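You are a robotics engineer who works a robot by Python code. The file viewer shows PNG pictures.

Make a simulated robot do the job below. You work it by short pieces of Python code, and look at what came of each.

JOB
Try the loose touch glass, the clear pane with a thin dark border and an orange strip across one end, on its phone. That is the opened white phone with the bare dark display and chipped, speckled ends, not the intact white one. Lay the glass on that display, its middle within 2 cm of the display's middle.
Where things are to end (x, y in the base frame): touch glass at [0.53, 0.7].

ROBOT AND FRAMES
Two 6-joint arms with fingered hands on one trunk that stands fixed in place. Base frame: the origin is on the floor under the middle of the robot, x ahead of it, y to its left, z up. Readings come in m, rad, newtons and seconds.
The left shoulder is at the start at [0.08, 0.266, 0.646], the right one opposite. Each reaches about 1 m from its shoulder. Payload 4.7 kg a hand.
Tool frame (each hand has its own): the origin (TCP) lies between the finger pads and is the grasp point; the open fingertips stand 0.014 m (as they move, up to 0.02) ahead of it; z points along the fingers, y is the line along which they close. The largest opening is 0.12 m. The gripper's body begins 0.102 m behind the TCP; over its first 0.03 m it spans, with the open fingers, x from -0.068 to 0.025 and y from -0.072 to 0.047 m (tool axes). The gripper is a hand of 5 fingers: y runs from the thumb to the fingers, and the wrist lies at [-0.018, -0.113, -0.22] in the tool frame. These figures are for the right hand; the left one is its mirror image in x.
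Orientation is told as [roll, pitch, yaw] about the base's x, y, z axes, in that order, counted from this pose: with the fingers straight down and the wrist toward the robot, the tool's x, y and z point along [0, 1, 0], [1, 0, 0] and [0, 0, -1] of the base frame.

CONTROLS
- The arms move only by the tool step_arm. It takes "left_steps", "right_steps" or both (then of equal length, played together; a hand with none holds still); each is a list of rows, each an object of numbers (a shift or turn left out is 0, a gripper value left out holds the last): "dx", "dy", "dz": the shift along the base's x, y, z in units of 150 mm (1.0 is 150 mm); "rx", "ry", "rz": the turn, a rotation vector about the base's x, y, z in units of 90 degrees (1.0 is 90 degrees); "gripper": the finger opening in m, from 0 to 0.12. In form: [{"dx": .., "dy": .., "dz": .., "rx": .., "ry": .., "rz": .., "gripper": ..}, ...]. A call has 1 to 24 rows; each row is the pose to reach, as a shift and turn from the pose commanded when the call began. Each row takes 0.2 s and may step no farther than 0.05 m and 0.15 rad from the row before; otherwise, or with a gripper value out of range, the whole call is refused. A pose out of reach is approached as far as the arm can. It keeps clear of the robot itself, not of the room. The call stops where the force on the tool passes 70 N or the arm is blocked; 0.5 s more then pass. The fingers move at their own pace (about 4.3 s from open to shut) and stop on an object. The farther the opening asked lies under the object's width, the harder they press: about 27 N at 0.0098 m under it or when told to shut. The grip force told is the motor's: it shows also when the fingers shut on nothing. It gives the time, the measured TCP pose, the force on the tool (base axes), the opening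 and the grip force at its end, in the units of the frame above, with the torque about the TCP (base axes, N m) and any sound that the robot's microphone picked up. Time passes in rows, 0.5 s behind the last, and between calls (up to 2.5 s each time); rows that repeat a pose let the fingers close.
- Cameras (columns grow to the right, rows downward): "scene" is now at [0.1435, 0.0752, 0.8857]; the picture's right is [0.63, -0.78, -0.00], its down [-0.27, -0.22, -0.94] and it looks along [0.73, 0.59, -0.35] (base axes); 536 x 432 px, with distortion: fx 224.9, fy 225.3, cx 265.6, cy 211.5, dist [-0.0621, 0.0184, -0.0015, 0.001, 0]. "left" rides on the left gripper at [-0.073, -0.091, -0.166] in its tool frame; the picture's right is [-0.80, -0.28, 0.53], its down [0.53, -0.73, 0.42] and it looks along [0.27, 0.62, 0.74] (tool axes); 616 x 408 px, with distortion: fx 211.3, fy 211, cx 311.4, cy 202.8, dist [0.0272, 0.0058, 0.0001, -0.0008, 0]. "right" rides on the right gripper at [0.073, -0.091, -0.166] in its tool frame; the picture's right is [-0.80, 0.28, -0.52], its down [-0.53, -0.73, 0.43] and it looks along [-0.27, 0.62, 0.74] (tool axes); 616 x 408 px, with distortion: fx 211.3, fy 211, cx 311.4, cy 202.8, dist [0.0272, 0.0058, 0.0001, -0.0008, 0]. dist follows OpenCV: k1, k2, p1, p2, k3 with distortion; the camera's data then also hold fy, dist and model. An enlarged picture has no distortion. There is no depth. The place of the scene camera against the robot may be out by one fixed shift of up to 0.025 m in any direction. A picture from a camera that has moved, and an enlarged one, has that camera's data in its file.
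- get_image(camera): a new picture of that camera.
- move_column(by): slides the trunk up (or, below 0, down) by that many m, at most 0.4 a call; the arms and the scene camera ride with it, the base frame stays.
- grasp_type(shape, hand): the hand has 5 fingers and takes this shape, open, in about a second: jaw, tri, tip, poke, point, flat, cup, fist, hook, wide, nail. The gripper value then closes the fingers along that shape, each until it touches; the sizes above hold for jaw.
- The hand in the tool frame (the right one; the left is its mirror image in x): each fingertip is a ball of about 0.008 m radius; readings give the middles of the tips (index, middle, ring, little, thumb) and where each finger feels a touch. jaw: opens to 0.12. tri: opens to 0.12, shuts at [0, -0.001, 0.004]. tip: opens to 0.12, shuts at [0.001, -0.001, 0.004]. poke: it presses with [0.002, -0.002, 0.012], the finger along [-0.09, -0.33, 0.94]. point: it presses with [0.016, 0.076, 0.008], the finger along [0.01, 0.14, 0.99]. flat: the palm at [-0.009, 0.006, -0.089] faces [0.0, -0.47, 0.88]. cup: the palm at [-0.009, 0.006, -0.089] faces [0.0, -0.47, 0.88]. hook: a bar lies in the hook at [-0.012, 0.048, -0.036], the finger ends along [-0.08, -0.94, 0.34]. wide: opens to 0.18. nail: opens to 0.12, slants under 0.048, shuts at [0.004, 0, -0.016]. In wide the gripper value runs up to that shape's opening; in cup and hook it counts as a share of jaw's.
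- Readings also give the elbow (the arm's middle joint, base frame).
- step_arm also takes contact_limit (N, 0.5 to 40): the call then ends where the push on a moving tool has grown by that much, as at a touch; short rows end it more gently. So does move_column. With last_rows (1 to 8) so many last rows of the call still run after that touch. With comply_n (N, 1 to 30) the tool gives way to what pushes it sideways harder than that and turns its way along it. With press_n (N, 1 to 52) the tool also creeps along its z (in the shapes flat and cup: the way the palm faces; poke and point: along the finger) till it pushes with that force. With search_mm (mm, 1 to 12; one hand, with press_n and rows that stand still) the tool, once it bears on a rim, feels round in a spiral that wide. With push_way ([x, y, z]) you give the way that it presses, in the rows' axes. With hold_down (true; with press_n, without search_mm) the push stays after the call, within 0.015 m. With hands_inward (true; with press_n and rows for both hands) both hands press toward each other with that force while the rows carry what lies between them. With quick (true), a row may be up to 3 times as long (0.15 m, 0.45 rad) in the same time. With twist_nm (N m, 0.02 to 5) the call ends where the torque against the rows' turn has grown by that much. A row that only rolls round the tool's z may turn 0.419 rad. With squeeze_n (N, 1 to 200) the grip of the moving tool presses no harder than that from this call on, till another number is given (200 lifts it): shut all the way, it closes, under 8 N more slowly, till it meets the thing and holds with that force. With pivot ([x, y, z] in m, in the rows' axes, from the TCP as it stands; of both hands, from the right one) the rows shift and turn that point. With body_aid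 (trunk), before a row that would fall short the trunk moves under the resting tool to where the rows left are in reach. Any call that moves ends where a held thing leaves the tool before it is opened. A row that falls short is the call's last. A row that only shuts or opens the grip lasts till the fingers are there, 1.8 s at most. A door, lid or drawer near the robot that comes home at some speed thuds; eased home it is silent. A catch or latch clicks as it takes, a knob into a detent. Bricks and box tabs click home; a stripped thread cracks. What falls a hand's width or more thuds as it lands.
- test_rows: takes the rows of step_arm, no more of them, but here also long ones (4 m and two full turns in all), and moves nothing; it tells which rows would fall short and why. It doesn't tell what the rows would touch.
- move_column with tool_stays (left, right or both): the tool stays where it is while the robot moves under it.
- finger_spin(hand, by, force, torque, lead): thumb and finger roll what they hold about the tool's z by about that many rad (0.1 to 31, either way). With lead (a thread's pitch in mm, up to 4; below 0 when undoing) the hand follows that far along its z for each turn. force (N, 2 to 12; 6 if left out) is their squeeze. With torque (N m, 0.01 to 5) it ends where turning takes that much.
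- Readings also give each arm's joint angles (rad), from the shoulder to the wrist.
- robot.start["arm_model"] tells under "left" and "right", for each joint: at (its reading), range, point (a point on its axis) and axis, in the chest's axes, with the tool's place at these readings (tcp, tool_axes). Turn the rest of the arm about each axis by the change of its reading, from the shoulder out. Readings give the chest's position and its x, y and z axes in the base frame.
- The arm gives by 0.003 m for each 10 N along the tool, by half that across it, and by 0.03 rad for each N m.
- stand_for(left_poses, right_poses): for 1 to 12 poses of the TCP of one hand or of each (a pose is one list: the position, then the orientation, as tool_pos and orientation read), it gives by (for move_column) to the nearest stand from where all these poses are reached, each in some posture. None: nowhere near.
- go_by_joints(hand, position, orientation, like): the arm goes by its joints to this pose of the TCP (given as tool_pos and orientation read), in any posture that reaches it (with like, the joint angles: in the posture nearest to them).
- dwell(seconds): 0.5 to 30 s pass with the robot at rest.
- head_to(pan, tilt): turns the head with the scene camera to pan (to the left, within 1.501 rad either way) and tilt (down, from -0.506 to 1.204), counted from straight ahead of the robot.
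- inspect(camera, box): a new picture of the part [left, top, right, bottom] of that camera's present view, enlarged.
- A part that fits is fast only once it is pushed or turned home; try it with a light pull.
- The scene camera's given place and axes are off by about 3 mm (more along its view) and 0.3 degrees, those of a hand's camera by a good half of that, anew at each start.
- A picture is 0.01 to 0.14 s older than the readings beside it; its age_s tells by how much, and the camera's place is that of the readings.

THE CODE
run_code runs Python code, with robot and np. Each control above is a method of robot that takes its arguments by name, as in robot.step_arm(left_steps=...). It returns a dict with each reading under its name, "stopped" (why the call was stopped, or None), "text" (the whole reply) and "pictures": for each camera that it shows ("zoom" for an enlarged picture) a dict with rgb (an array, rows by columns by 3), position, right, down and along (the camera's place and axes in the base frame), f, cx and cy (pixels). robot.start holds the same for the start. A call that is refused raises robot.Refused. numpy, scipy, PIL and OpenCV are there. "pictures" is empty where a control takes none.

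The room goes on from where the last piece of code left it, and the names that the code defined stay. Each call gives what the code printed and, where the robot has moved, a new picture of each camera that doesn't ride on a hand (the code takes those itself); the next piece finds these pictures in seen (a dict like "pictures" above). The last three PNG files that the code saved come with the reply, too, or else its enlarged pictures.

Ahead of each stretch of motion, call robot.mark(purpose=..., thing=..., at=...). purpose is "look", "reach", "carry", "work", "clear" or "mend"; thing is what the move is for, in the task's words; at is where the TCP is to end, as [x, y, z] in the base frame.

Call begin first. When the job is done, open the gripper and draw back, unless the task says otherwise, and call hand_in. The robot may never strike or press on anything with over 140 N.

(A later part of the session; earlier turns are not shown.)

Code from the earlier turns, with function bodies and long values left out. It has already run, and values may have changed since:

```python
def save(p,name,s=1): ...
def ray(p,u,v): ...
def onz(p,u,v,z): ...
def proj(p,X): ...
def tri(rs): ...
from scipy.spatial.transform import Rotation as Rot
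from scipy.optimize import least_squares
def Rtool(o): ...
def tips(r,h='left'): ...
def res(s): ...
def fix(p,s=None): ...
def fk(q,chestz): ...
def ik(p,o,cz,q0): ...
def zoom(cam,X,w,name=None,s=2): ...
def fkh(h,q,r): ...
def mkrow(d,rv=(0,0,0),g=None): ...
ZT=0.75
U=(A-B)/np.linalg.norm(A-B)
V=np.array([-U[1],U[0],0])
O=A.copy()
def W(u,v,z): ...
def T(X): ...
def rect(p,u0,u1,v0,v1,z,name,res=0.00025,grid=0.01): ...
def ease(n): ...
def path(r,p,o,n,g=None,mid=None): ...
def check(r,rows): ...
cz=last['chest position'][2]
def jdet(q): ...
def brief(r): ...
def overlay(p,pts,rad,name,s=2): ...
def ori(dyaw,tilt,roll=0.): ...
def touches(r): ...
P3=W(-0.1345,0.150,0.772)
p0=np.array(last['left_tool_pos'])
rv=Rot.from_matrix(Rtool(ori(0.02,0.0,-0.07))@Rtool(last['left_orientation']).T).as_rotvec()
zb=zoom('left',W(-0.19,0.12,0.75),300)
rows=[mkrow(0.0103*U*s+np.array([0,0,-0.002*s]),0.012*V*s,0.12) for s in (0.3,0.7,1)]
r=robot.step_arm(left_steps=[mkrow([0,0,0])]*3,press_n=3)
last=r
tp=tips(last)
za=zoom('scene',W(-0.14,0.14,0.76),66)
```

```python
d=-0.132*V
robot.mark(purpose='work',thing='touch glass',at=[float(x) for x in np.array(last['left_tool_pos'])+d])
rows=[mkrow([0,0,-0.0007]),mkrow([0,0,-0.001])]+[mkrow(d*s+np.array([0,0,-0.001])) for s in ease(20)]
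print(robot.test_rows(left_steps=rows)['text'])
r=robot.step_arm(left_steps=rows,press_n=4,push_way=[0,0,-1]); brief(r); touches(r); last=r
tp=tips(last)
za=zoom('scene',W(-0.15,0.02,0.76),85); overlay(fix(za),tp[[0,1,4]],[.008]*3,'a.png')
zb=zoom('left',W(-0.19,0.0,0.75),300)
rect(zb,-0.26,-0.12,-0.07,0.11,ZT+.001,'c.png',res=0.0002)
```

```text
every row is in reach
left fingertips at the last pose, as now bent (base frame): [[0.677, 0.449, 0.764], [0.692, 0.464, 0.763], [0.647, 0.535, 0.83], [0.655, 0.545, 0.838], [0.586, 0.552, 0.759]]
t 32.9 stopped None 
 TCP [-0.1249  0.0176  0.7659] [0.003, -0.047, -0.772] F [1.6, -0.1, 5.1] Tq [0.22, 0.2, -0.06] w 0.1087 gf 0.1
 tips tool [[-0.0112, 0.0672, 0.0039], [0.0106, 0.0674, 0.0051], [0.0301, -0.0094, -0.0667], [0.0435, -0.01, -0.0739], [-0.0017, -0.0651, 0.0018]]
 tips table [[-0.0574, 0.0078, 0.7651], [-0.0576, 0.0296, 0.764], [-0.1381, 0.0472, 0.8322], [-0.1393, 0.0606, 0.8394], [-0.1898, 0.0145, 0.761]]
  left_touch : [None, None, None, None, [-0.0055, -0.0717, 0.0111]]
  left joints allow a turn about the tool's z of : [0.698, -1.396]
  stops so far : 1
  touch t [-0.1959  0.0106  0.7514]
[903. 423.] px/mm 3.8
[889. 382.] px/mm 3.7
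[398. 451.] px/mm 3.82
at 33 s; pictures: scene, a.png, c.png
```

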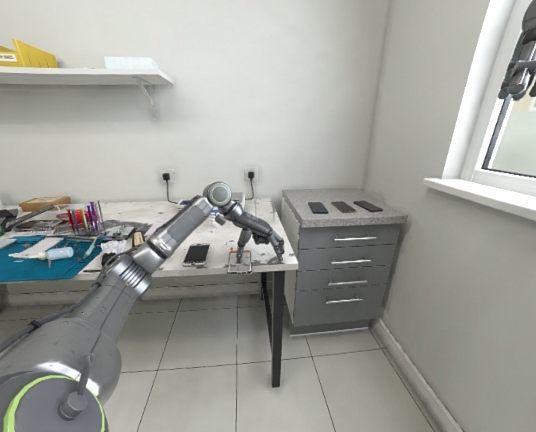

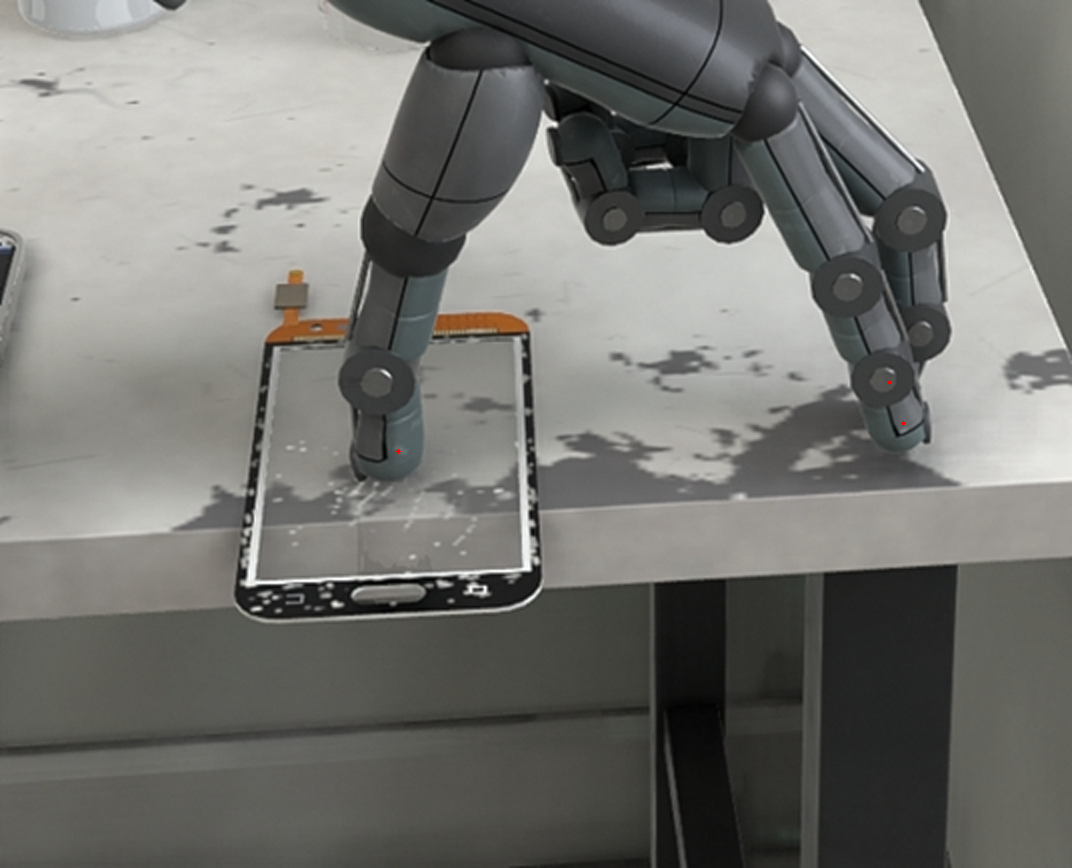

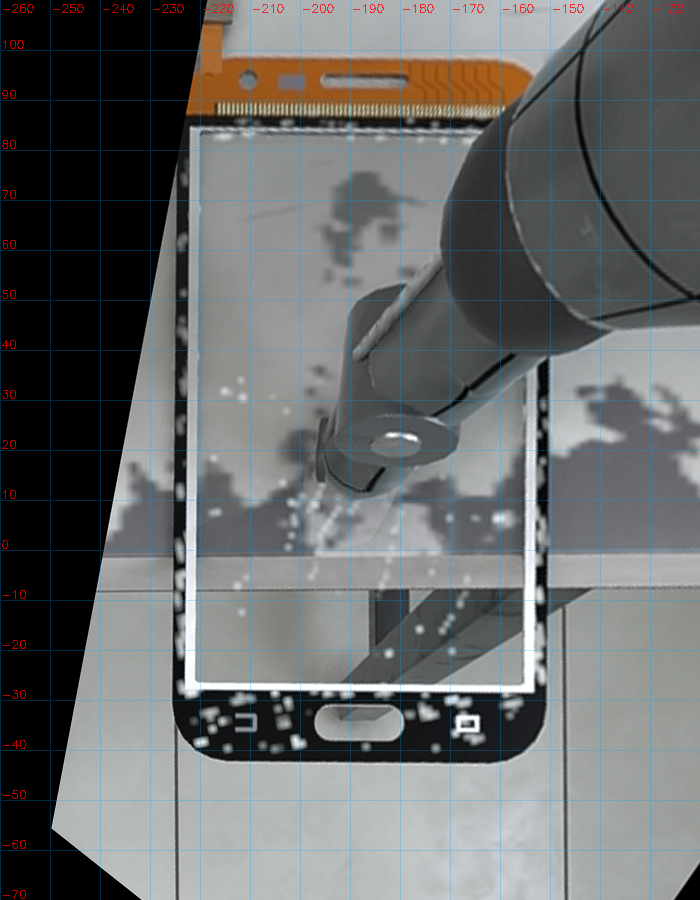

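```python
d=-0.0065*V
robot.mark(purpose='work',thing='touch glass',at=[float(x) for x in np.array(last['left_tool_pos'])+d])
rows=[mkrow(d*s) for s in (0.35,0.75,1)]
r=robot.step_arm(left_steps=rows,press_n=3.5,push_way=[0,0,-1]); brief(r); touches(r); last=r
tp=tips(last)
zb=zoom('left',W(-0.19,0.0,0.75),300)
rect(zb,-0.26,-0.12,-0.07,0.11,ZT+.001,'c.png',res=0.0002)
```

```text
t 34.4 stopped None 
 TCP [-0.1237  0.0119  0.7653] [0.001, -0.049, -0.772] F [1.4, 0.8, 3.6] Tq [0.14, 0.15, -0.05] w 0.1081 gf 0.2
 tips tool [[-0.0112, 0.0672, 0.0039], [0.0106, 0.0674, 0.0051], [0.0301, -0.0094, -0.0667], [0.0435, -0.01, -0.0739], [-0.0018, -0.0656, 0.0021]]
 tips table [[-0.0561, 0.0021, 0.7647], [-0.0563, 0.0239, 0.7635], [-0.137, 0.0416, 0.8315], [-0.1382, 0.055, 0.8387], [-0.189, 0.0087, 0.76]]
  left_touch : [None, None, None, None, [-0.005, -0.0722, 0.0113]]
  left joints allow a turn about the tool's z of : [0.698, -1.396]
  stops so far : 1
  touch t [-0.1951  0.0054  0.7505]
at 35 s; pictures: scene, c.png
```

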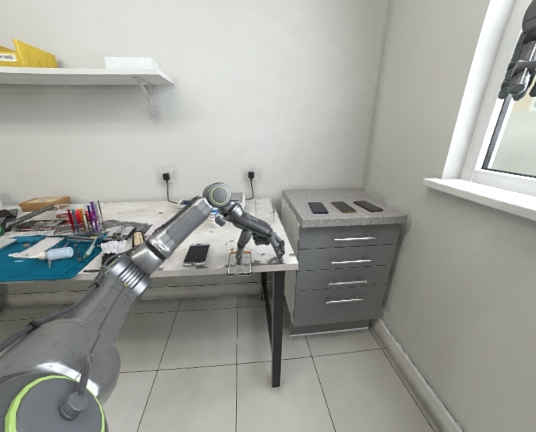

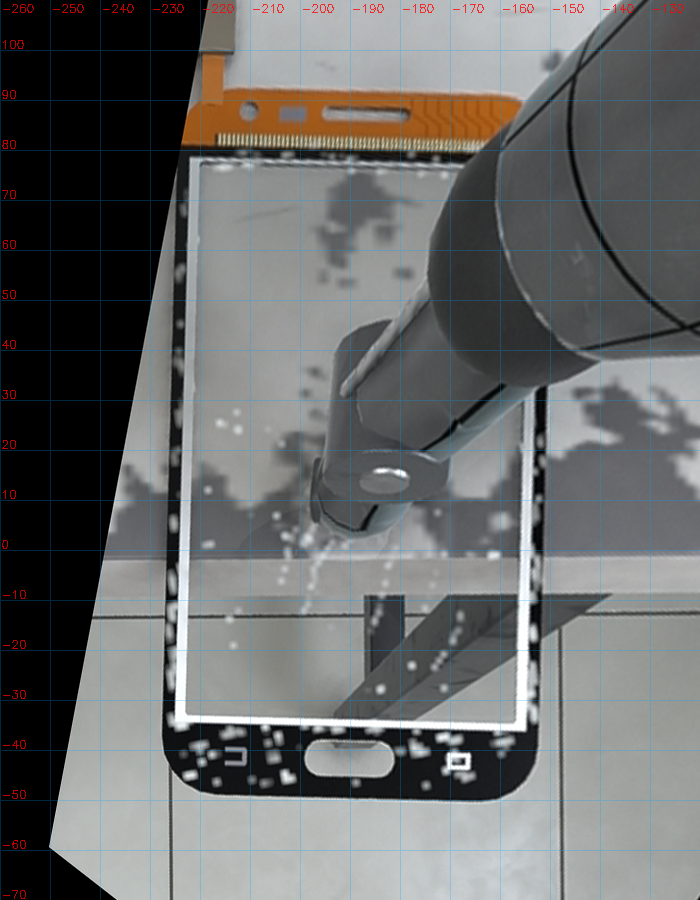

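```python
PG=W(-0.1893,-0.0245,0.755); oG=ori(-0.026,0.012,-0.012)
robot.mark(purpose='reach',thing='touch glass',at=[float(x) for x in PG])
p0=np.array(last['left_tool_pos']);rv=Rot.from_matrix(Rtool(oG)@Rtool(last['left_orientation']).T).as_rotvec()
wp=[(-0.1237,0.0119,0.7705),(-0.129,0.007,0.775),(-0.145,-0.004,0.776),(-0.165,-0.016,0.775),(-0.181,-0.023,0.773),(-0.188,-0.0245,0.770),(-0.1893,-0.0245,0.7675)]
rows=[mkrow(W(*w)-p0,rv*s,None if i==0 else 0.092) for i,(w,s) in enumerate(zip(wp,(0,.1,.35,.65,.9,1,1)))]
print(robot.test_rows(left_steps=rows)['text'])
r=robot.step_arm(left_steps=rows,squeeze_n=8); brief(r); touches(r); last=r
tp=tips(last)
za=zoom('scene',W(-0.19,0.0,0.76),70); overlay(fix(za),tp[[0,1,4]],[.008]*3,'a.png')
zb=zoom('left',W(-0.19,-0.01,0.75),280,'b.png')
rect(zb,-0.26,-0.11,-0.07,0.11,ZT+.001,'c.png',res=0.0002)
```

```text
every row is in reach
left fingertips at the last pose, as now bent (base frame): [[0.598, 0.464, 0.763], [0.613, 0.479, 0.762], [0.573, 0.549, 0.832], [0.582, 0.558, 0.84], [0.513, 0.568, 0.762]]
t 36.3 stopped None 
 TCP [-0.1893 -0.0248  0.7659] [0.014, -0.018, -0.814] F [-0.3, 0.1, 0.7] Tq [0.01, 0.02, -0.02] w 0.0932 gf 0.0
 tips tool [[-0.01, 0.0534, 0.0049], [0.0096, 0.0536, 0.005], [0.0301, -0.0094, -0.0667], [0.0435, -0.01, -0.0739], [-0.0002, -0.0553, 0.0037]]
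 tips table [[-0.136, -0.0359, 0.7618], [-0.1354, -0.0163, 0.762], [-0.1993, 0.0045, 0.8328], [-0.1997, 0.0178, 0.8402], [-0.2445, -0.0238, 0.7612]]
  left joints allow a turn about the tool's z of : [0.698, -1.396]
  stops so far : 1
[808. 513.] px/mm 4.9
[805. 457.] px/mm 4.78
[274. 512.] px/mm 4.89
at 36 s; pictures: scene, a.png, b.png, c.png
```

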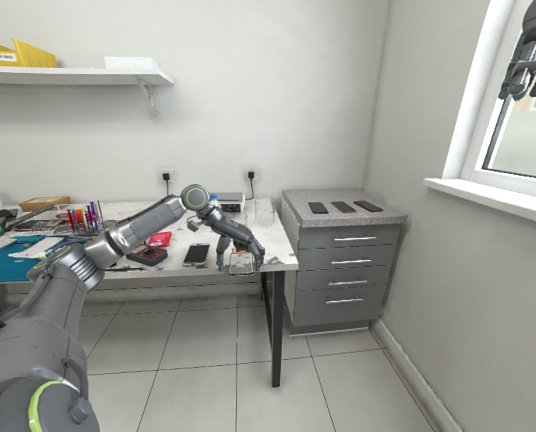

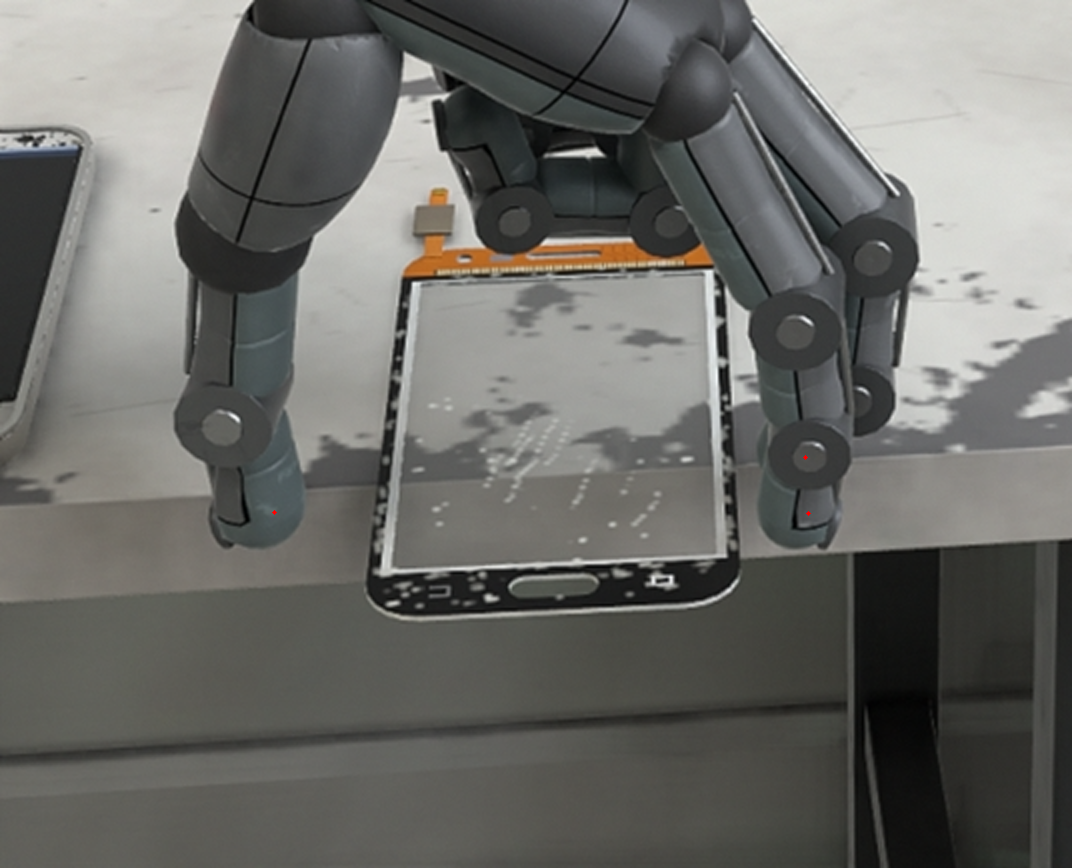

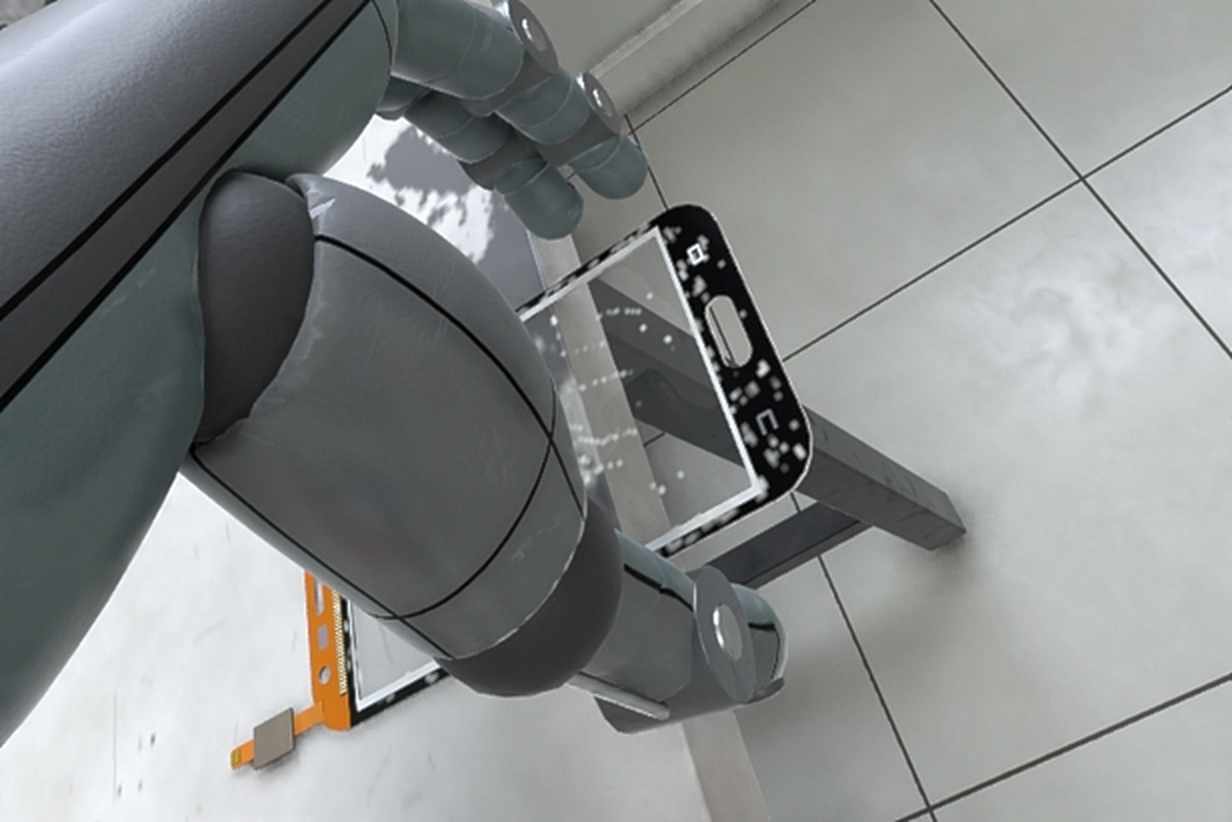

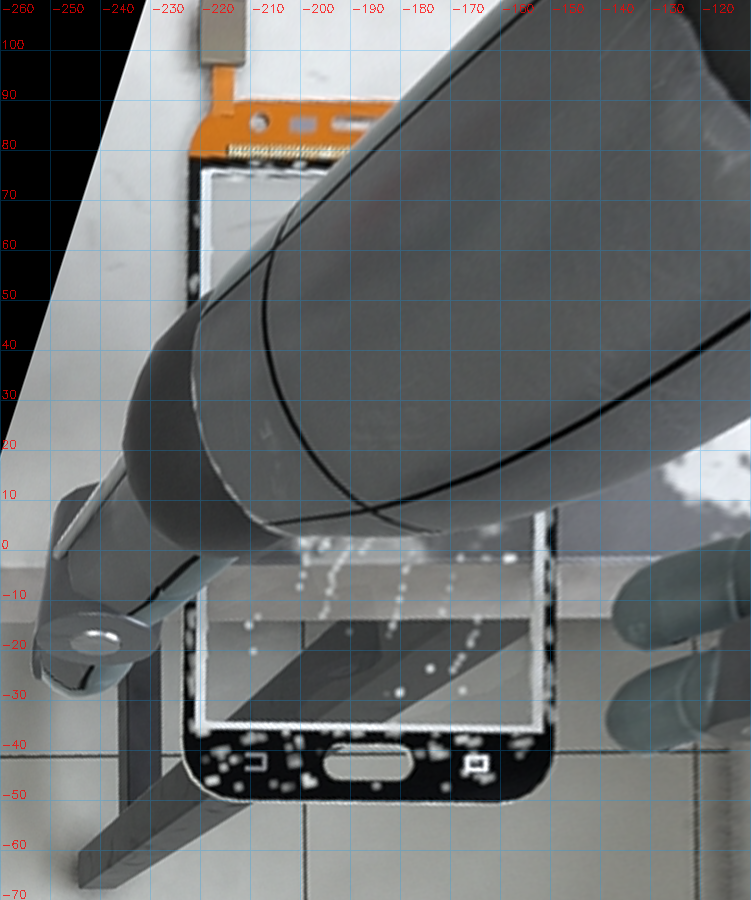

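```python
d=0.0036*U+0.001*V+np.array([0,0,-0.0115])
rows=[mkrow(d*s,np.array([0,0,0.012])*s,0.086) for s in (0.35,0.7,1)]
r=robot.step_arm(left_steps=rows,contact_limit=4); brief(r); touches(r); last=r
if not r['stopped'] and not r.get('left_touch'):
    r=robot.step_arm(left_steps=[{'gripper':0.06}],squeeze_n=8); brief(r); touches(r); last=r
tp=tips(last)
za=zoom('scene',W(-0.187,0.0,0.755),56); overlay(fix(za),tp[[0,1,4]],[.008]*3,'a.png')
zb=zoom('left',W(-0.187,-0.01,0.75),280,'b.png'); zgrip=zb; rgrip=r
rect(zb,-0.26,-0.11,-0.07,0.11,ZT+.001,'c.png',res=0.0002)
```

```text
t 37.3 stopped None 
 TCP [-0.1858 -0.0248  0.7539] [0.011, -0.018, -0.808] F [0.0, -0.4, -0.4] Tq [0.0, 0.01, -0.02] w 0.0884 gf 0.1
 tips tool [[-0.01, 0.0534, 0.0049], [0.0099, 0.051, 0.005], [0.0301, -0.0094, -0.0667], [0.0435, -0.01, -0.0739], [-0.0003, -0.0519, 0.0038]]
 tips table [[-0.1325, -0.0355, 0.7499], [-0.1346, -0.0156, 0.7499], [-0.196, 0.0048, 0.8207], [-0.1965, 0.0181, 0.8281], [-0.2377, -0.0242, 0.7492]]
  left joints allow a turn about the tool's z of : [0.873, -1.396]
  stops so far : 1
t 38.8 stopped None 
 TCP [-0.1858 -0.0252  0.7528] [0.011, -0.018, -0.808] F [-0.3, -0.2, -0.4] Tq [-0.02, 0.04, 0.0] w 0.0605 gf 6.8
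 tips tool [[-0.011, 0.0407, 0.0057], [0.0096, 0.0346, 0.0035], [0.0287, -0.0091, -0.0737], [0.0428, -0.0083, -0.0798], [-0.0006, -0.0392, 0.0023]]
 tips table [[-0.1451, -0.0368, 0.7477], [-0.151, -0.0161, 0.75], [-0.1958, 0.0028, 0.8266], [-0.1949, 0.0168, 0.8329], [-0.2249, -0.0252, 0.7498]]
  left_mean force : [-0.14, -0.08, -0.14]
  left_touch : [[-0.0125, 0.0423, -0.0128], [0.0103, 0.0419, -0.0107], None, None, [-0.0004, -0.0331, -0.0007]]
  right_mean force : [-0.11, 0.07, 0.06]
  left joints allow a turn about the tool's z of : [0.873, -1.396]
  stops so far : 1
  touch i [-0.1439 -0.0385  0.7662]
  touch m [-0.1439 -0.0157  0.7644]
  touch t [-0.2189 -0.0252  0.7529]
[806. 598.] px/mm 6.17
[764. 513.] px/mm 6.02
[311. 574.] px/mm 6.15
at 39 s; pictures: scene, a.png, b.png, c.png
```

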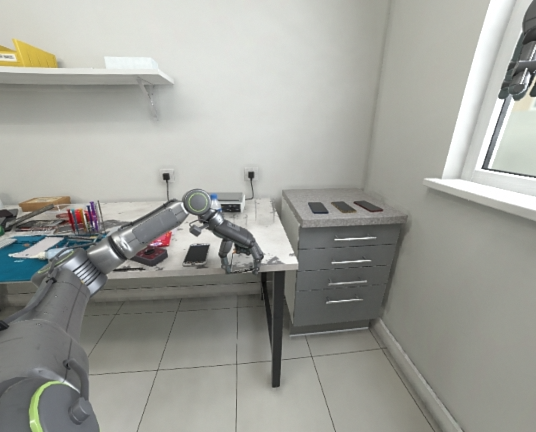

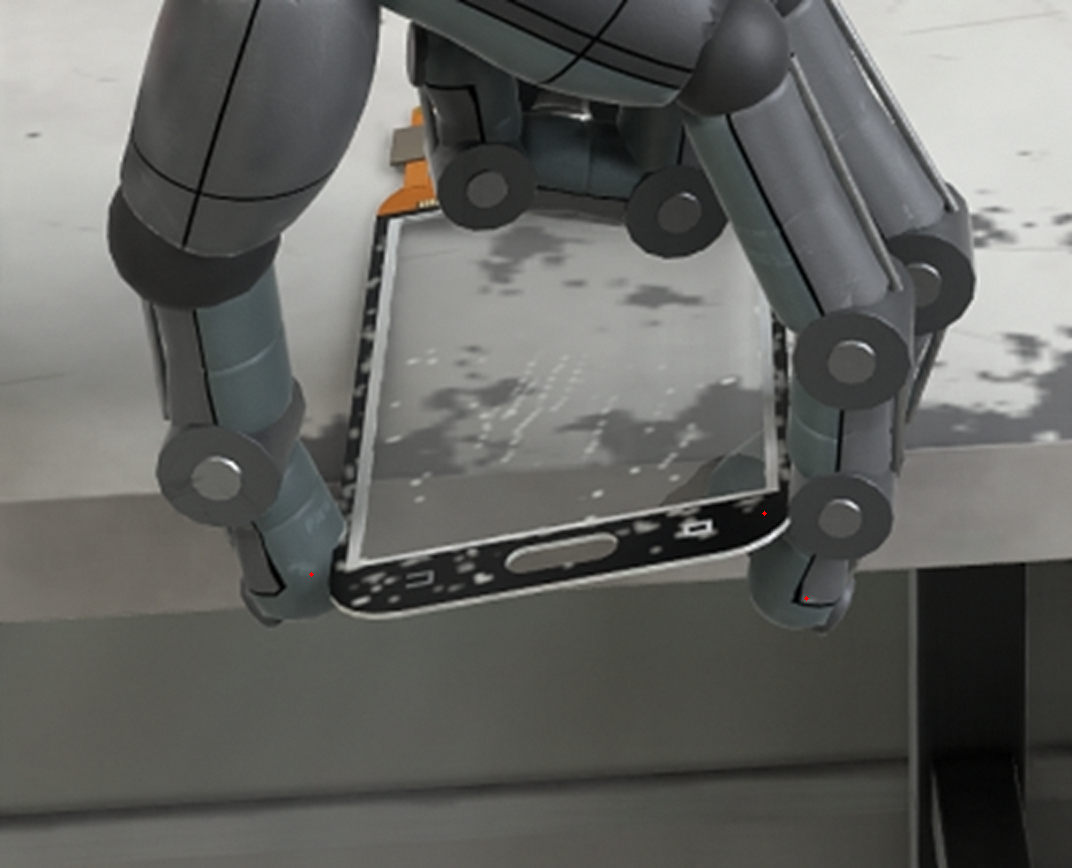

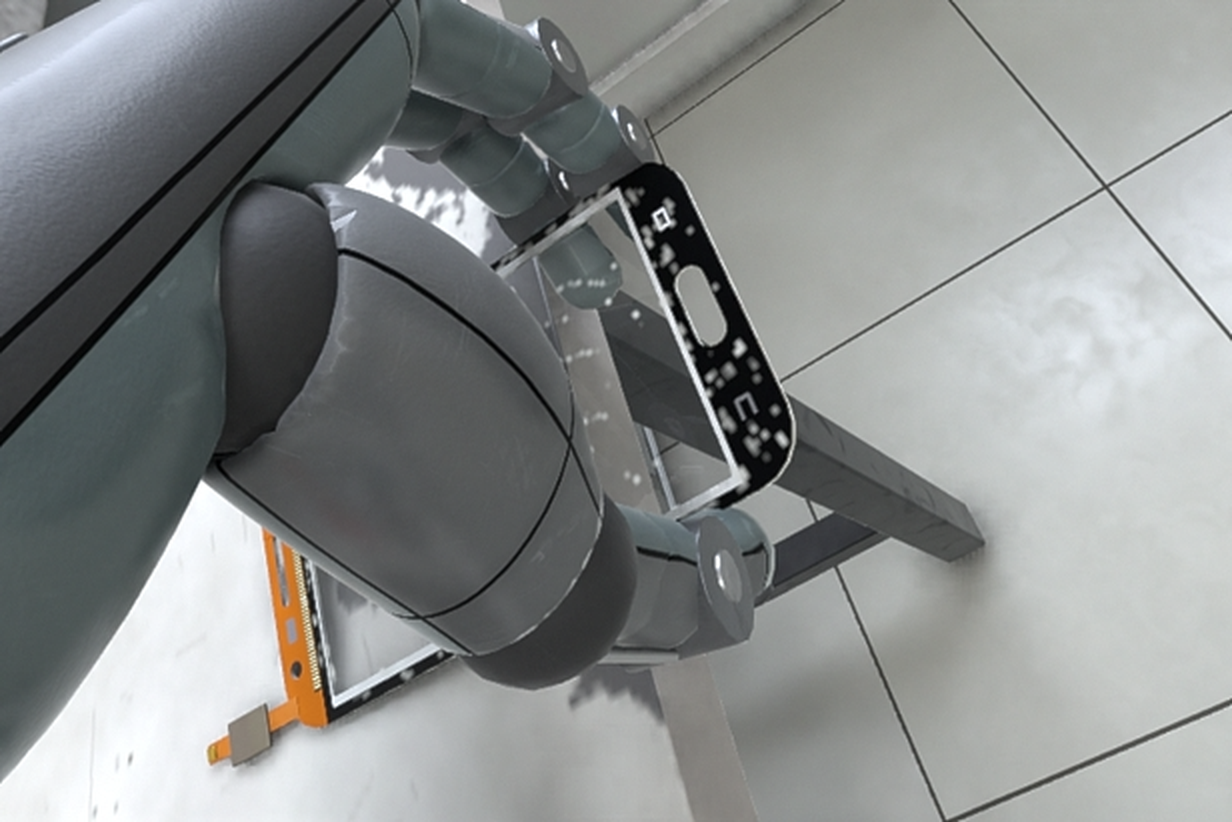

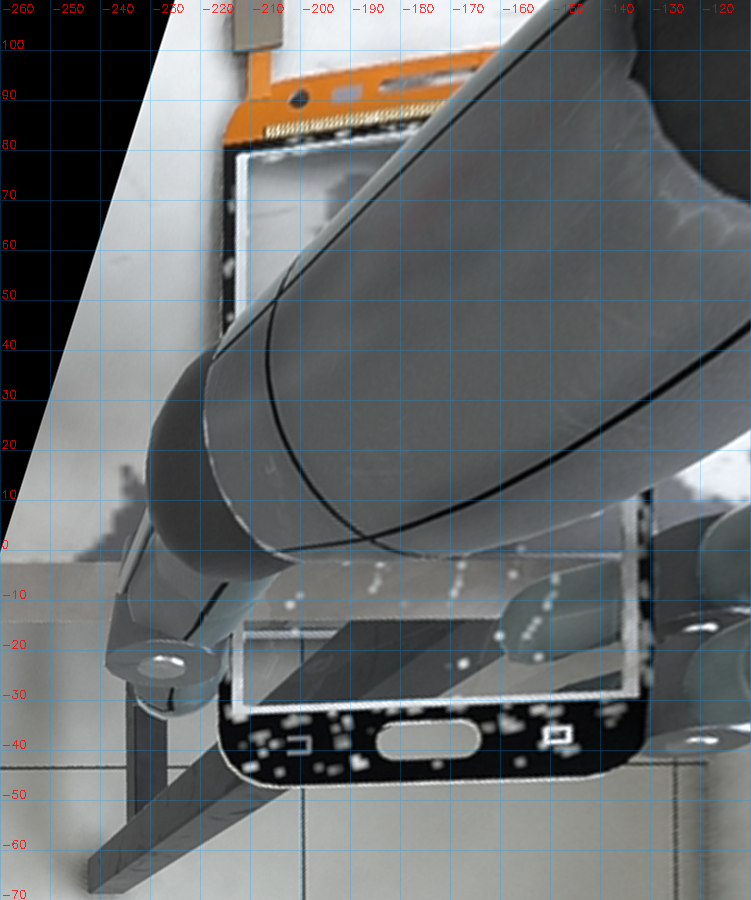

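```python
g=robot.get_image(camera='left'); print(g['text'][:1500])
za2=zoom('scene',W(-0.187,0.0,0.755),56); overlay(fix(za2),tp[[0,1,4]],[.008]*3,'a.png')
zb2=zoom('left',W(-0.187,-0.01,0.75),280,'b.png')
```

```text
taken
[806. 598.] px/mm 6.17
[764. 513.] px/mm 6.02
[311. 574.] px/mm 6.15
at 39 s; pictures: a.png, b.png
```

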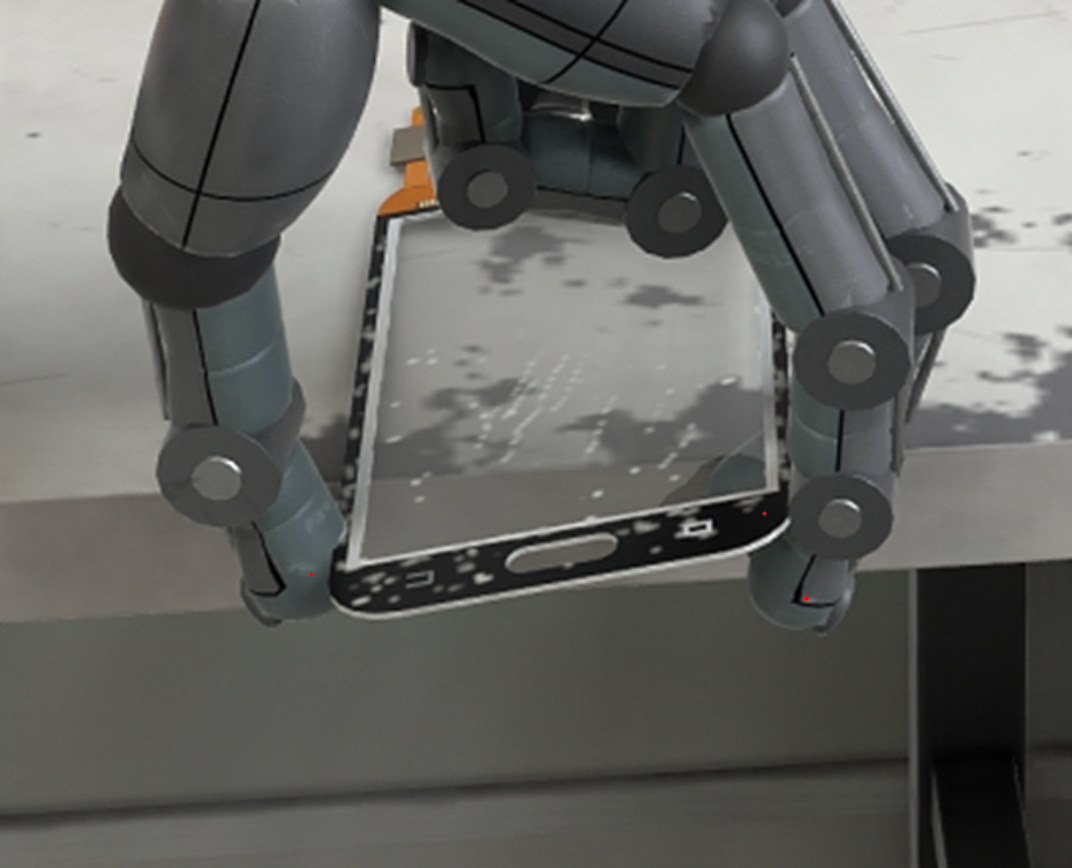

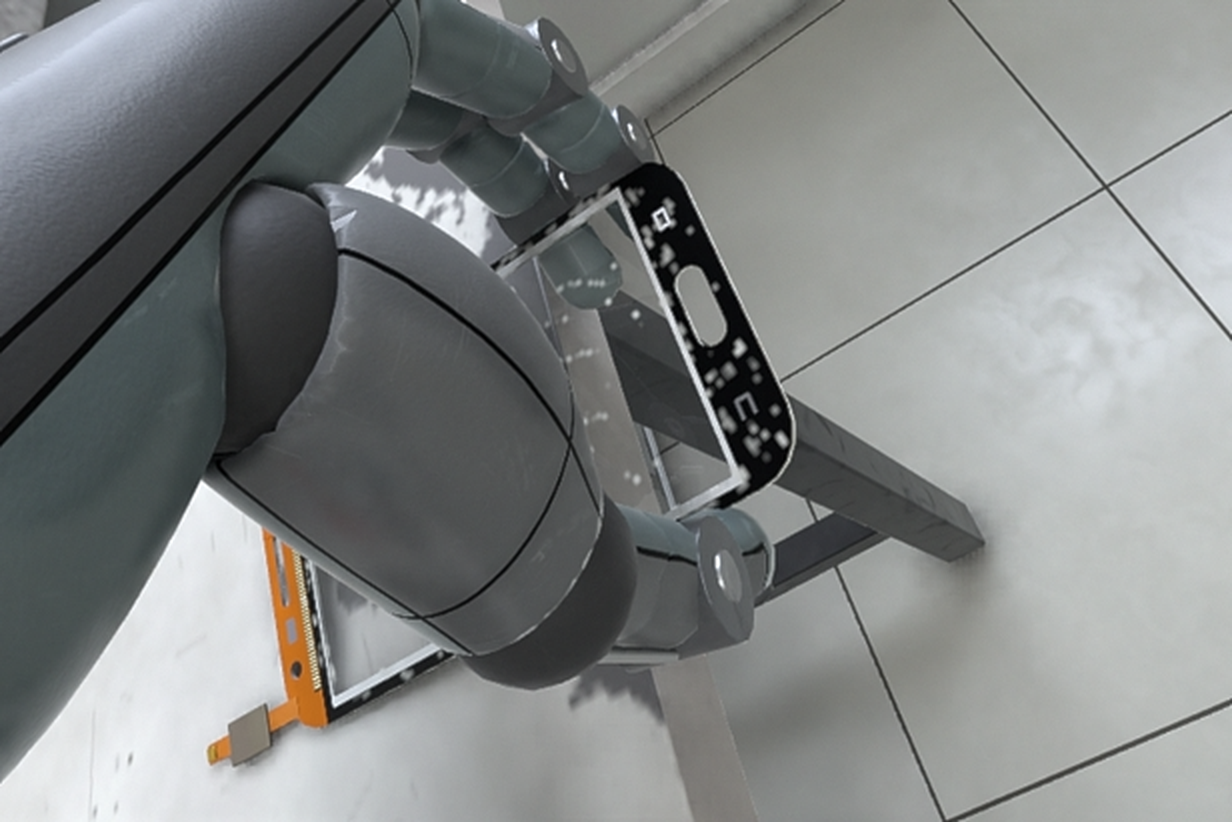

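```python
robot.mark(purpose='carry',thing='touch glass',at=[float(x) for x in W(-0.342,0.034,0.773)])
rows=[mkrow(v*V+np.array([0,0,z])) for v,z in [(0,0.004),(0,0.011),(0,0.019),(0.003,0.026),(0.012,0.031),(0.022,0.034)]]
r=robot.step_arm(left_steps=rows); brief(r); touches(r); last=r
tp=tips(last)
za=zoom('scene',W(-0.187,0.03,0.78),64); overlay(fix(za),tp[[0,1,4]],[.008]*3,'a.png')
zb=zoom('left',np.array(r['left_tool_pos'])+0.015*V,280,'b.png')
zp3=zoom('scene',[0.53,0.70,0.755],85); rect(fix(zp3),-0.45,-0.23,-0.02,0.19,ZT+.009,'c.png')
```

```text
t 40.6 stopped None 
 TCP [-0.1867 -0.004   0.7872] [0.011, -0.019, -0.807] F [0.5, 0.9, -0.2] Tq [-0.01, -0.01, 0.0] w 0.0607 gf 2.7
 tips tool [[-0.0104, 0.0408, 0.0044], [0.0096, 0.0346, 0.0035], [0.0304, -0.0084, -0.0711], [0.0433, -0.0088, -0.0786], [-0.0001, -0.0397, 0.0043]]
 tips table [[-0.146, -0.0149, 0.7835], [-0.1519, 0.0052, 0.7845], [-0.196, 0.0258, 0.8585], [-0.1964, 0.0386, 0.8661], [-0.2263, -0.0035, 0.7821]]
  left_touch : [[-0.0103, 0.0412, -0.0132], [0.0109, 0.0429, -0.0105], None, None, [-0.0002, -0.0329, -0.0001]]
  left joints allow a turn about the tool's z of : [0.698, -1.396]
  stops so far : 1
  touch i [-0.1459 -0.015   0.8011]
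  touch m [-0.1439  0.0062  0.7986]
  touch t [-0.2196 -0.0037  0.7867]
[773. 538.] px/mm 5.32
[737. 478.] px/mm 5.18
[345. 534.] px/mm 5.29
at 41 s; pictures: scene, a.png, b.png, c.png
```

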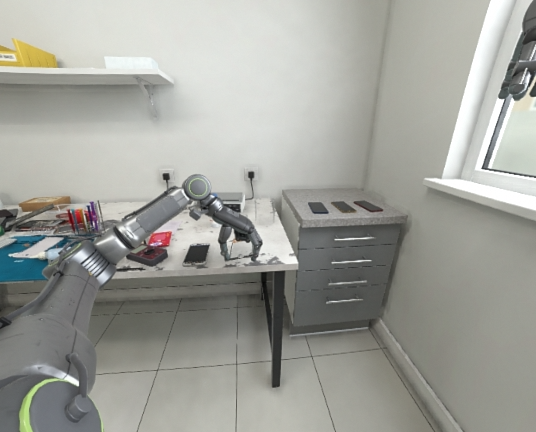

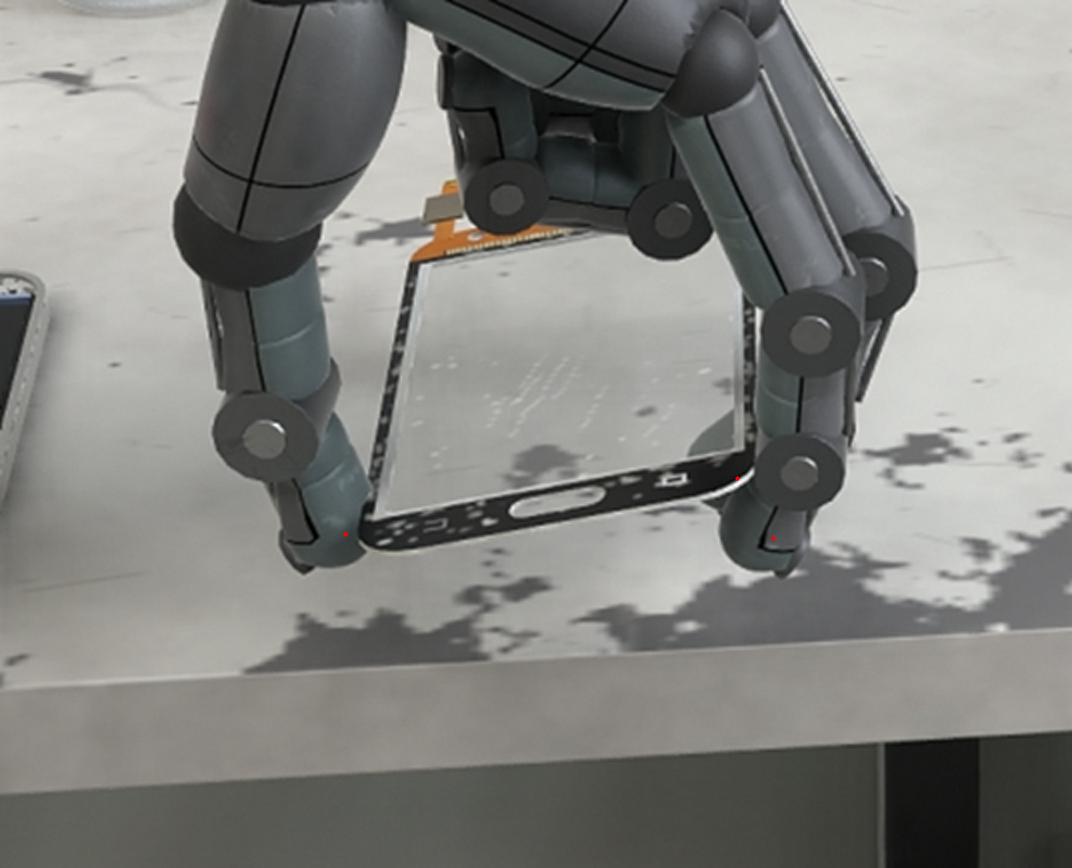

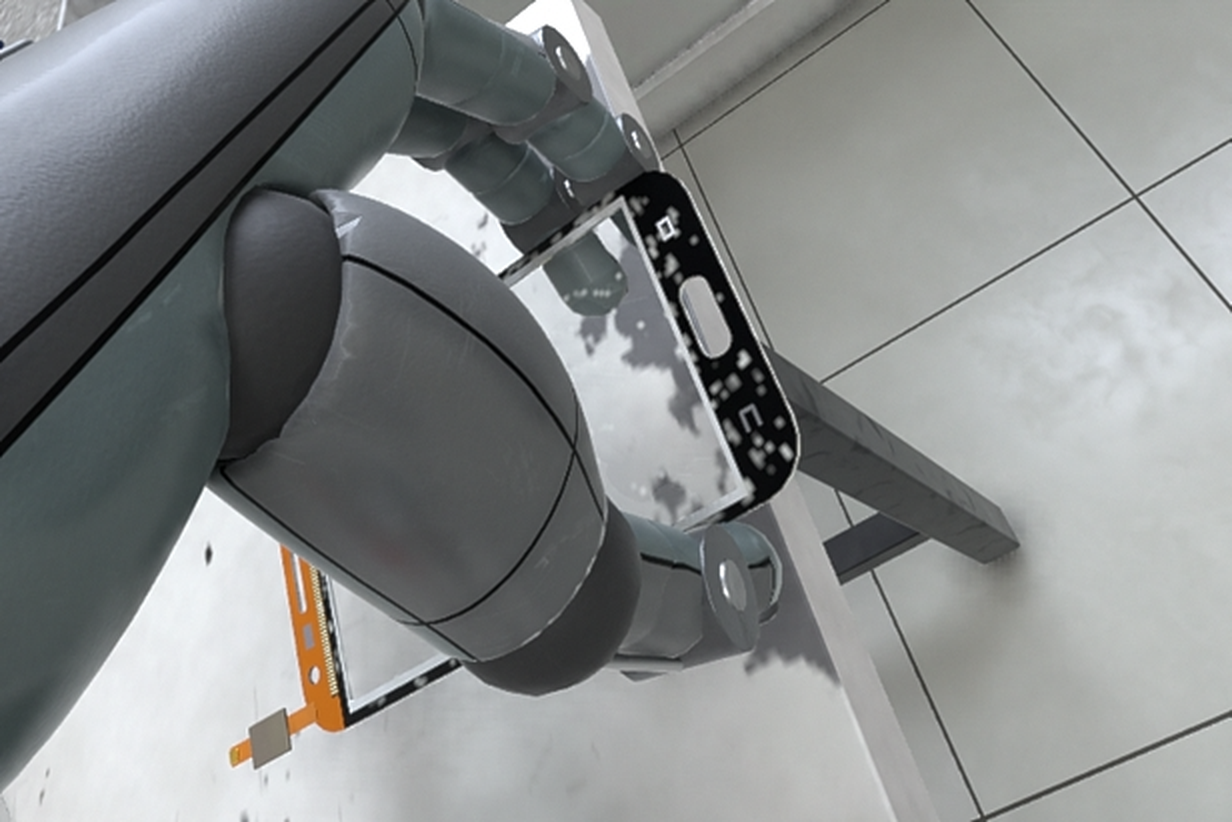

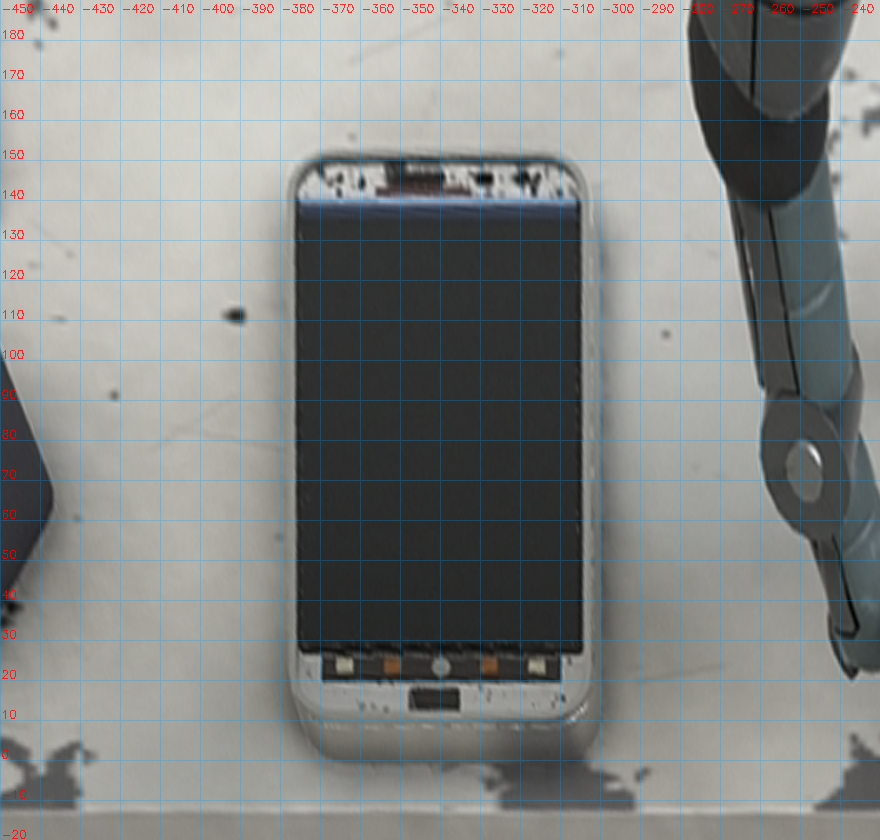

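```python
GM=np.array([[-.035,-.0563,0],[.035,-.0563,0],[0,-.0627,0],[-.023,.066,0],[-.035,.057,0]])
RT=np.stack([U,V,[0,0,1]],1)
def fitglass(obs,x0):
    def f(x):
        X=W(*x[:3])+GM@(RT@Rot.from_euler('xyz',x[3:6]).as_matrix()).T;out=[]
        for p,uv,sc in obs:
            for Xi,q in zip(X,uv):
                if q is None: continue
                o,d=ray(p,(q[0]+.5)/2-.5,(q[1]+.5)/2-.5);out+=list(np.cross(Xi-o-(RT@x[6:] if sc else 0),d))
        return np.r_[out,0.3*x[6:]]
    s=least_squares(f,np.r_[x0,0,0,0]);return s.x,np.abs(s.fun).max()
x,e=fitglass([(zb,[(750,497),(621,196),(705,316),(314,675),(350,712)],0),(fix(za),[(374,517),(746,449),(557,501),(476,237),(421,264)],1)],[-.18,.04,.79,0,0,0])
print(x.round(4),e)
Rg=RT@Rot.from_euler('xyz',x[3:6]).as_matrix();cg=W(*x[:3])
Rh=Rtool(last['left_orientation']);ph=np.array(last['left_tool_pos'])
COR=np.array([[-.0375,-.0705,0],[.0375,-.0705,0],[.0375,.0705,0],[-.0375,.0705,0],[-.032,.1,0],[0,0,0]])
corT=(cg+COR@Rg.T-ph)@Rh
print(T(ph+corT@Rh.T).round(4)); print(corT.round(4))
```

```text
[-1.810e-01  4.260e-02  7.917e-01 -7.250e-02 -1.675e-01 -2.270e-02
  2.600e-03 -2.000e-04 -1.000e-03] 0.0007699188367424428
[[-0.2204 -0.0268  0.7905]
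 [-0.1464 -0.0285  0.803 ]
 [-0.1415  0.112   0.793 ]
 [-0.2155  0.1137  0.7804]
 [-0.209   0.143   0.7793]
 [-0.181   0.0426  0.7917]]
[[-0.0233 -0.0333 -0.0042]
 [-0.0238  0.0409 -0.0153]
 [ 0.1167  0.0437 -0.0036]
 [ 0.1172 -0.0305  0.0075]
 [ 0.1466 -0.0245  0.0091]
 [ 0.0467  0.0052 -0.0039]]
at 41 s; pictures: none, as the robot has not moved
```

```python
tipT=np.array(last['left_fingertips']);thT=np.array([-0.0003,-0.0395,0.0035])
keyT=np.array([[-0.004,-0.0445,0.0142],[0.0096,0.033,0.0143],[-0.0104,0.044,0.0148]])
oP=ori(-0.012,0.040,-0.115);RP=Rtool(oP)
pP=np.zeros(3)
t_th=T(O+RP@thT);t_c=T(O+RP@corT[5]);t_n=T(O+RP@keyT[0])
pP=W(-0.3835-t_th[0],0.0805-t_c[1],0.7505-t_n[2])
print('TCP',T(pP).round(4),pP.round(4));print(T(pP+corT@RP.T).round(4));print('nails',T(pP+keyT@RP.T).round(4))
pH=pP+[0,0,0.013]
rows=path(last,pH,oP,12,mid=W(-0.27,0.034,0.80))
check(last,rows)
q=ik(pP,oP,cz,[0.05,1.61,0,1.44,2.13,-1.24,-0.99]);print(q,jdet(q[0]))
```

```text
TCP [-0.3447  0.0341  0.7699] [0.4929 0.6737 0.7699]
[[-0.3784  0.0111  0.7693]
 [-0.3061  0.0091  0.7888]
 [-0.3006  0.1499  0.7831]
 [-0.373   0.1519  0.7636]
 [-0.3665  0.1812  0.7639]
 [-0.3395  0.0805  0.7762]]
nails [[-0.3873  0.0313  0.7505]
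 [-0.3101  0.0437  0.7598]
 [-0.2994  0.0236  0.7598]]
[-0.195 -0.     0.788] [ 0.44  1.32  0.    1.64  1.73 -1.43 -0.55] 0.0 elbow [-0.54 -0.18  0.87] wrist [-0.31  0.02  1.01]
[-0.207  0.005  0.79 ] [ 0.42  1.35  0.    1.62  1.77 -1.4  -0.59] 0.0 elbow [-0.56 -0.18  0.88] wrist [-0.33  0.02  1.01]
[-0.22   0.01   0.791] [ 0.38  1.39  0.    1.6   1.82 -1.38 -0.63] 0.0 elbow [-0.57 -0.18  0.89] wrist [-0.34  0.03  1.01]
[-0.235  0.015  0.792] [ 0.34  1.43  0.    1.57  1.87 -1.34 -0.68] 0.0 elbow [-0.58 -0.19  0.91] wrist [-0.36  0.03  1.01]
[-0.251  0.02   0.793] [ 0.29  1.47  0.    1.55  1.93 -1.31 -0.74] 0.0 elbow [-0.59 -0.2   0.92] wrist [-0.38  0.03  1.01]
[-0.268  0.025  0.793] [ 0.24  1.52  0.    1.53  2.   -1.27 -0.81] 0.0 elbow [-0.6  -0.21  0.93] wrist [-0.4   0.04  1.01]
[-0.284  0.028  0.792] [ 0.18  1.56  0.    1.5   2.08 -1.23 -0.88] 0.0 elbow [-0.61 -0.21  0.95] wrist [-0.41  0.04  1.  ]
[-0.3    0.031  0.79 ] [ 0.11  1.61  0.    1.48  2.16 -1.19 -0.95] 0.0 elbow [-0.62 -0.22  0.96] wrist [-0.43  0.04  1.  ]
[-0.314  0.032  0.789] [ 0.04  1.65  0.    1.46  2.24 -1.15 -1.03] 0.0 elbow [-0.63 -0.23  0.98] wrist [-0.45  0.04  1.  ]
[-0.327  0.034  0.787] [-0.03  1.69  0.    1.45  2.33 -1.12 -1.1 ] 0.0 elbow [-0.63 -0.23  0.99] wrist [-0.46  0.05  0.99]
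[-0.337  0.034  0.785] [-0.1   1.73  0.    1.43  2.41 -1.09 -1.17] 0.0 elbow [-0.64 -0.24  1.01] wrist [-0.47  0.05  0.99]
[-0.345  0.034  0.783] [-0.15  1.76  0.    1.43  2.48 -1.07 -1.23] 0.0 elbow [-0.64 -0.24  1.02] wrist [-0.48  0.05  0.99]
every row is in reach
left fingertips at the last pose, as now bent (base frame): [[0.516, 0.637, 0.783], [0.526, 0.656, 0.784], [0.503, 0.704, 0.855], [0.51, 0.715, 0.862], [0.467, 0.702, 0.775]]
(array([-0.13728491,  1.72429435,  0.        ,  1.42981055,  2.43423906,
       -1.06878137, -1.21945322]), np.float64(3.190411236200045e-11)) 0.025938709584004353
at 41 s; pictures: scene
```

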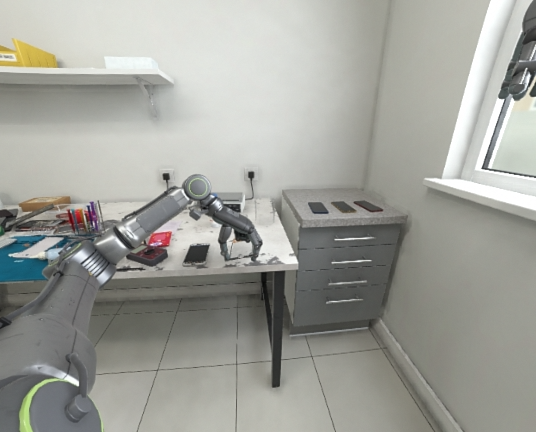

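```python
oP=ori(-0.010,0.016,-0.115);RP=Rtool(oP)
t_th=T(O+RP@thT);t_c=T(O+RP@corT[5]);t_n=T(O+RP@keyT[0])
pP=W(-0.3835-t_th[0],0.0805-t_c[1],0.7505-t_n[2])
pH=pP+[0,0,0.014]
robot.mark(purpose='carry',thing='touch glass',at=[float(x) for x in pP])
rows=path(last,pH,oP,13,mid=W(-0.30,0.034,0.808))
r=robot.step_arm(left_steps=rows); brief(r); touches(r); last=r
tp=tips(last)
za=zoom('scene',W(-0.34,0.06,0.775),64); overlay(fix(za),tp[[0,1,4]],[.008]*3,'a.png')
zb=zoom('left',np.array(r['left_tool_pos'])+0.015*V,280,'b.png')
rect(zb,-0.42,-0.26,-0.02,0.19,ZT+.009,'c.png',res=0.0002)
```

```text
t 44.3 stopped None 
 TCP [-0.3424  0.0367  0.7837] [0.014, -0.114, -0.802] F [-0.3, -0.1, -0.8] Tq [0.01, 0.04, -0.02] w 0.0605 gf 1.9
 tips tool [[-0.0104, 0.0408, 0.0044], [0.0096, 0.0346, 0.0035], [0.0304, -0.0083, -0.0703], [0.0433, -0.0088, -0.0786], [0.0, -0.0399, 0.0027]]
 tips table [[-0.3014, 0.0261, 0.7838], [-0.3075, 0.0461, 0.7843], [-0.3584, 0.0663, 0.853], [-0.3598, 0.0791, 0.8614], [-0.3817, 0.0371, 0.7765]]
  left_touch : [[-0.012, 0.0405, -0.0135], [0.0107, 0.0418, -0.0109], None, None, [0.0, -0.0328, -0.001]]
  left joints allow a turn about the tool's z of : [0.698, 0.0]
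  stops so far : 1
  touch i [-0.3038  0.0242  0.8016]
  touch m [-0.302   0.0469  0.7994]
  touch t [-0.3751  0.037   0.781 ]
[717. 475.] px/mm 5.08
[701. 422.] px/mm 4.95
[316. 499.] px/mm 5.04
at 44 s; pictures: scene, a.png, b.png, c.png
```

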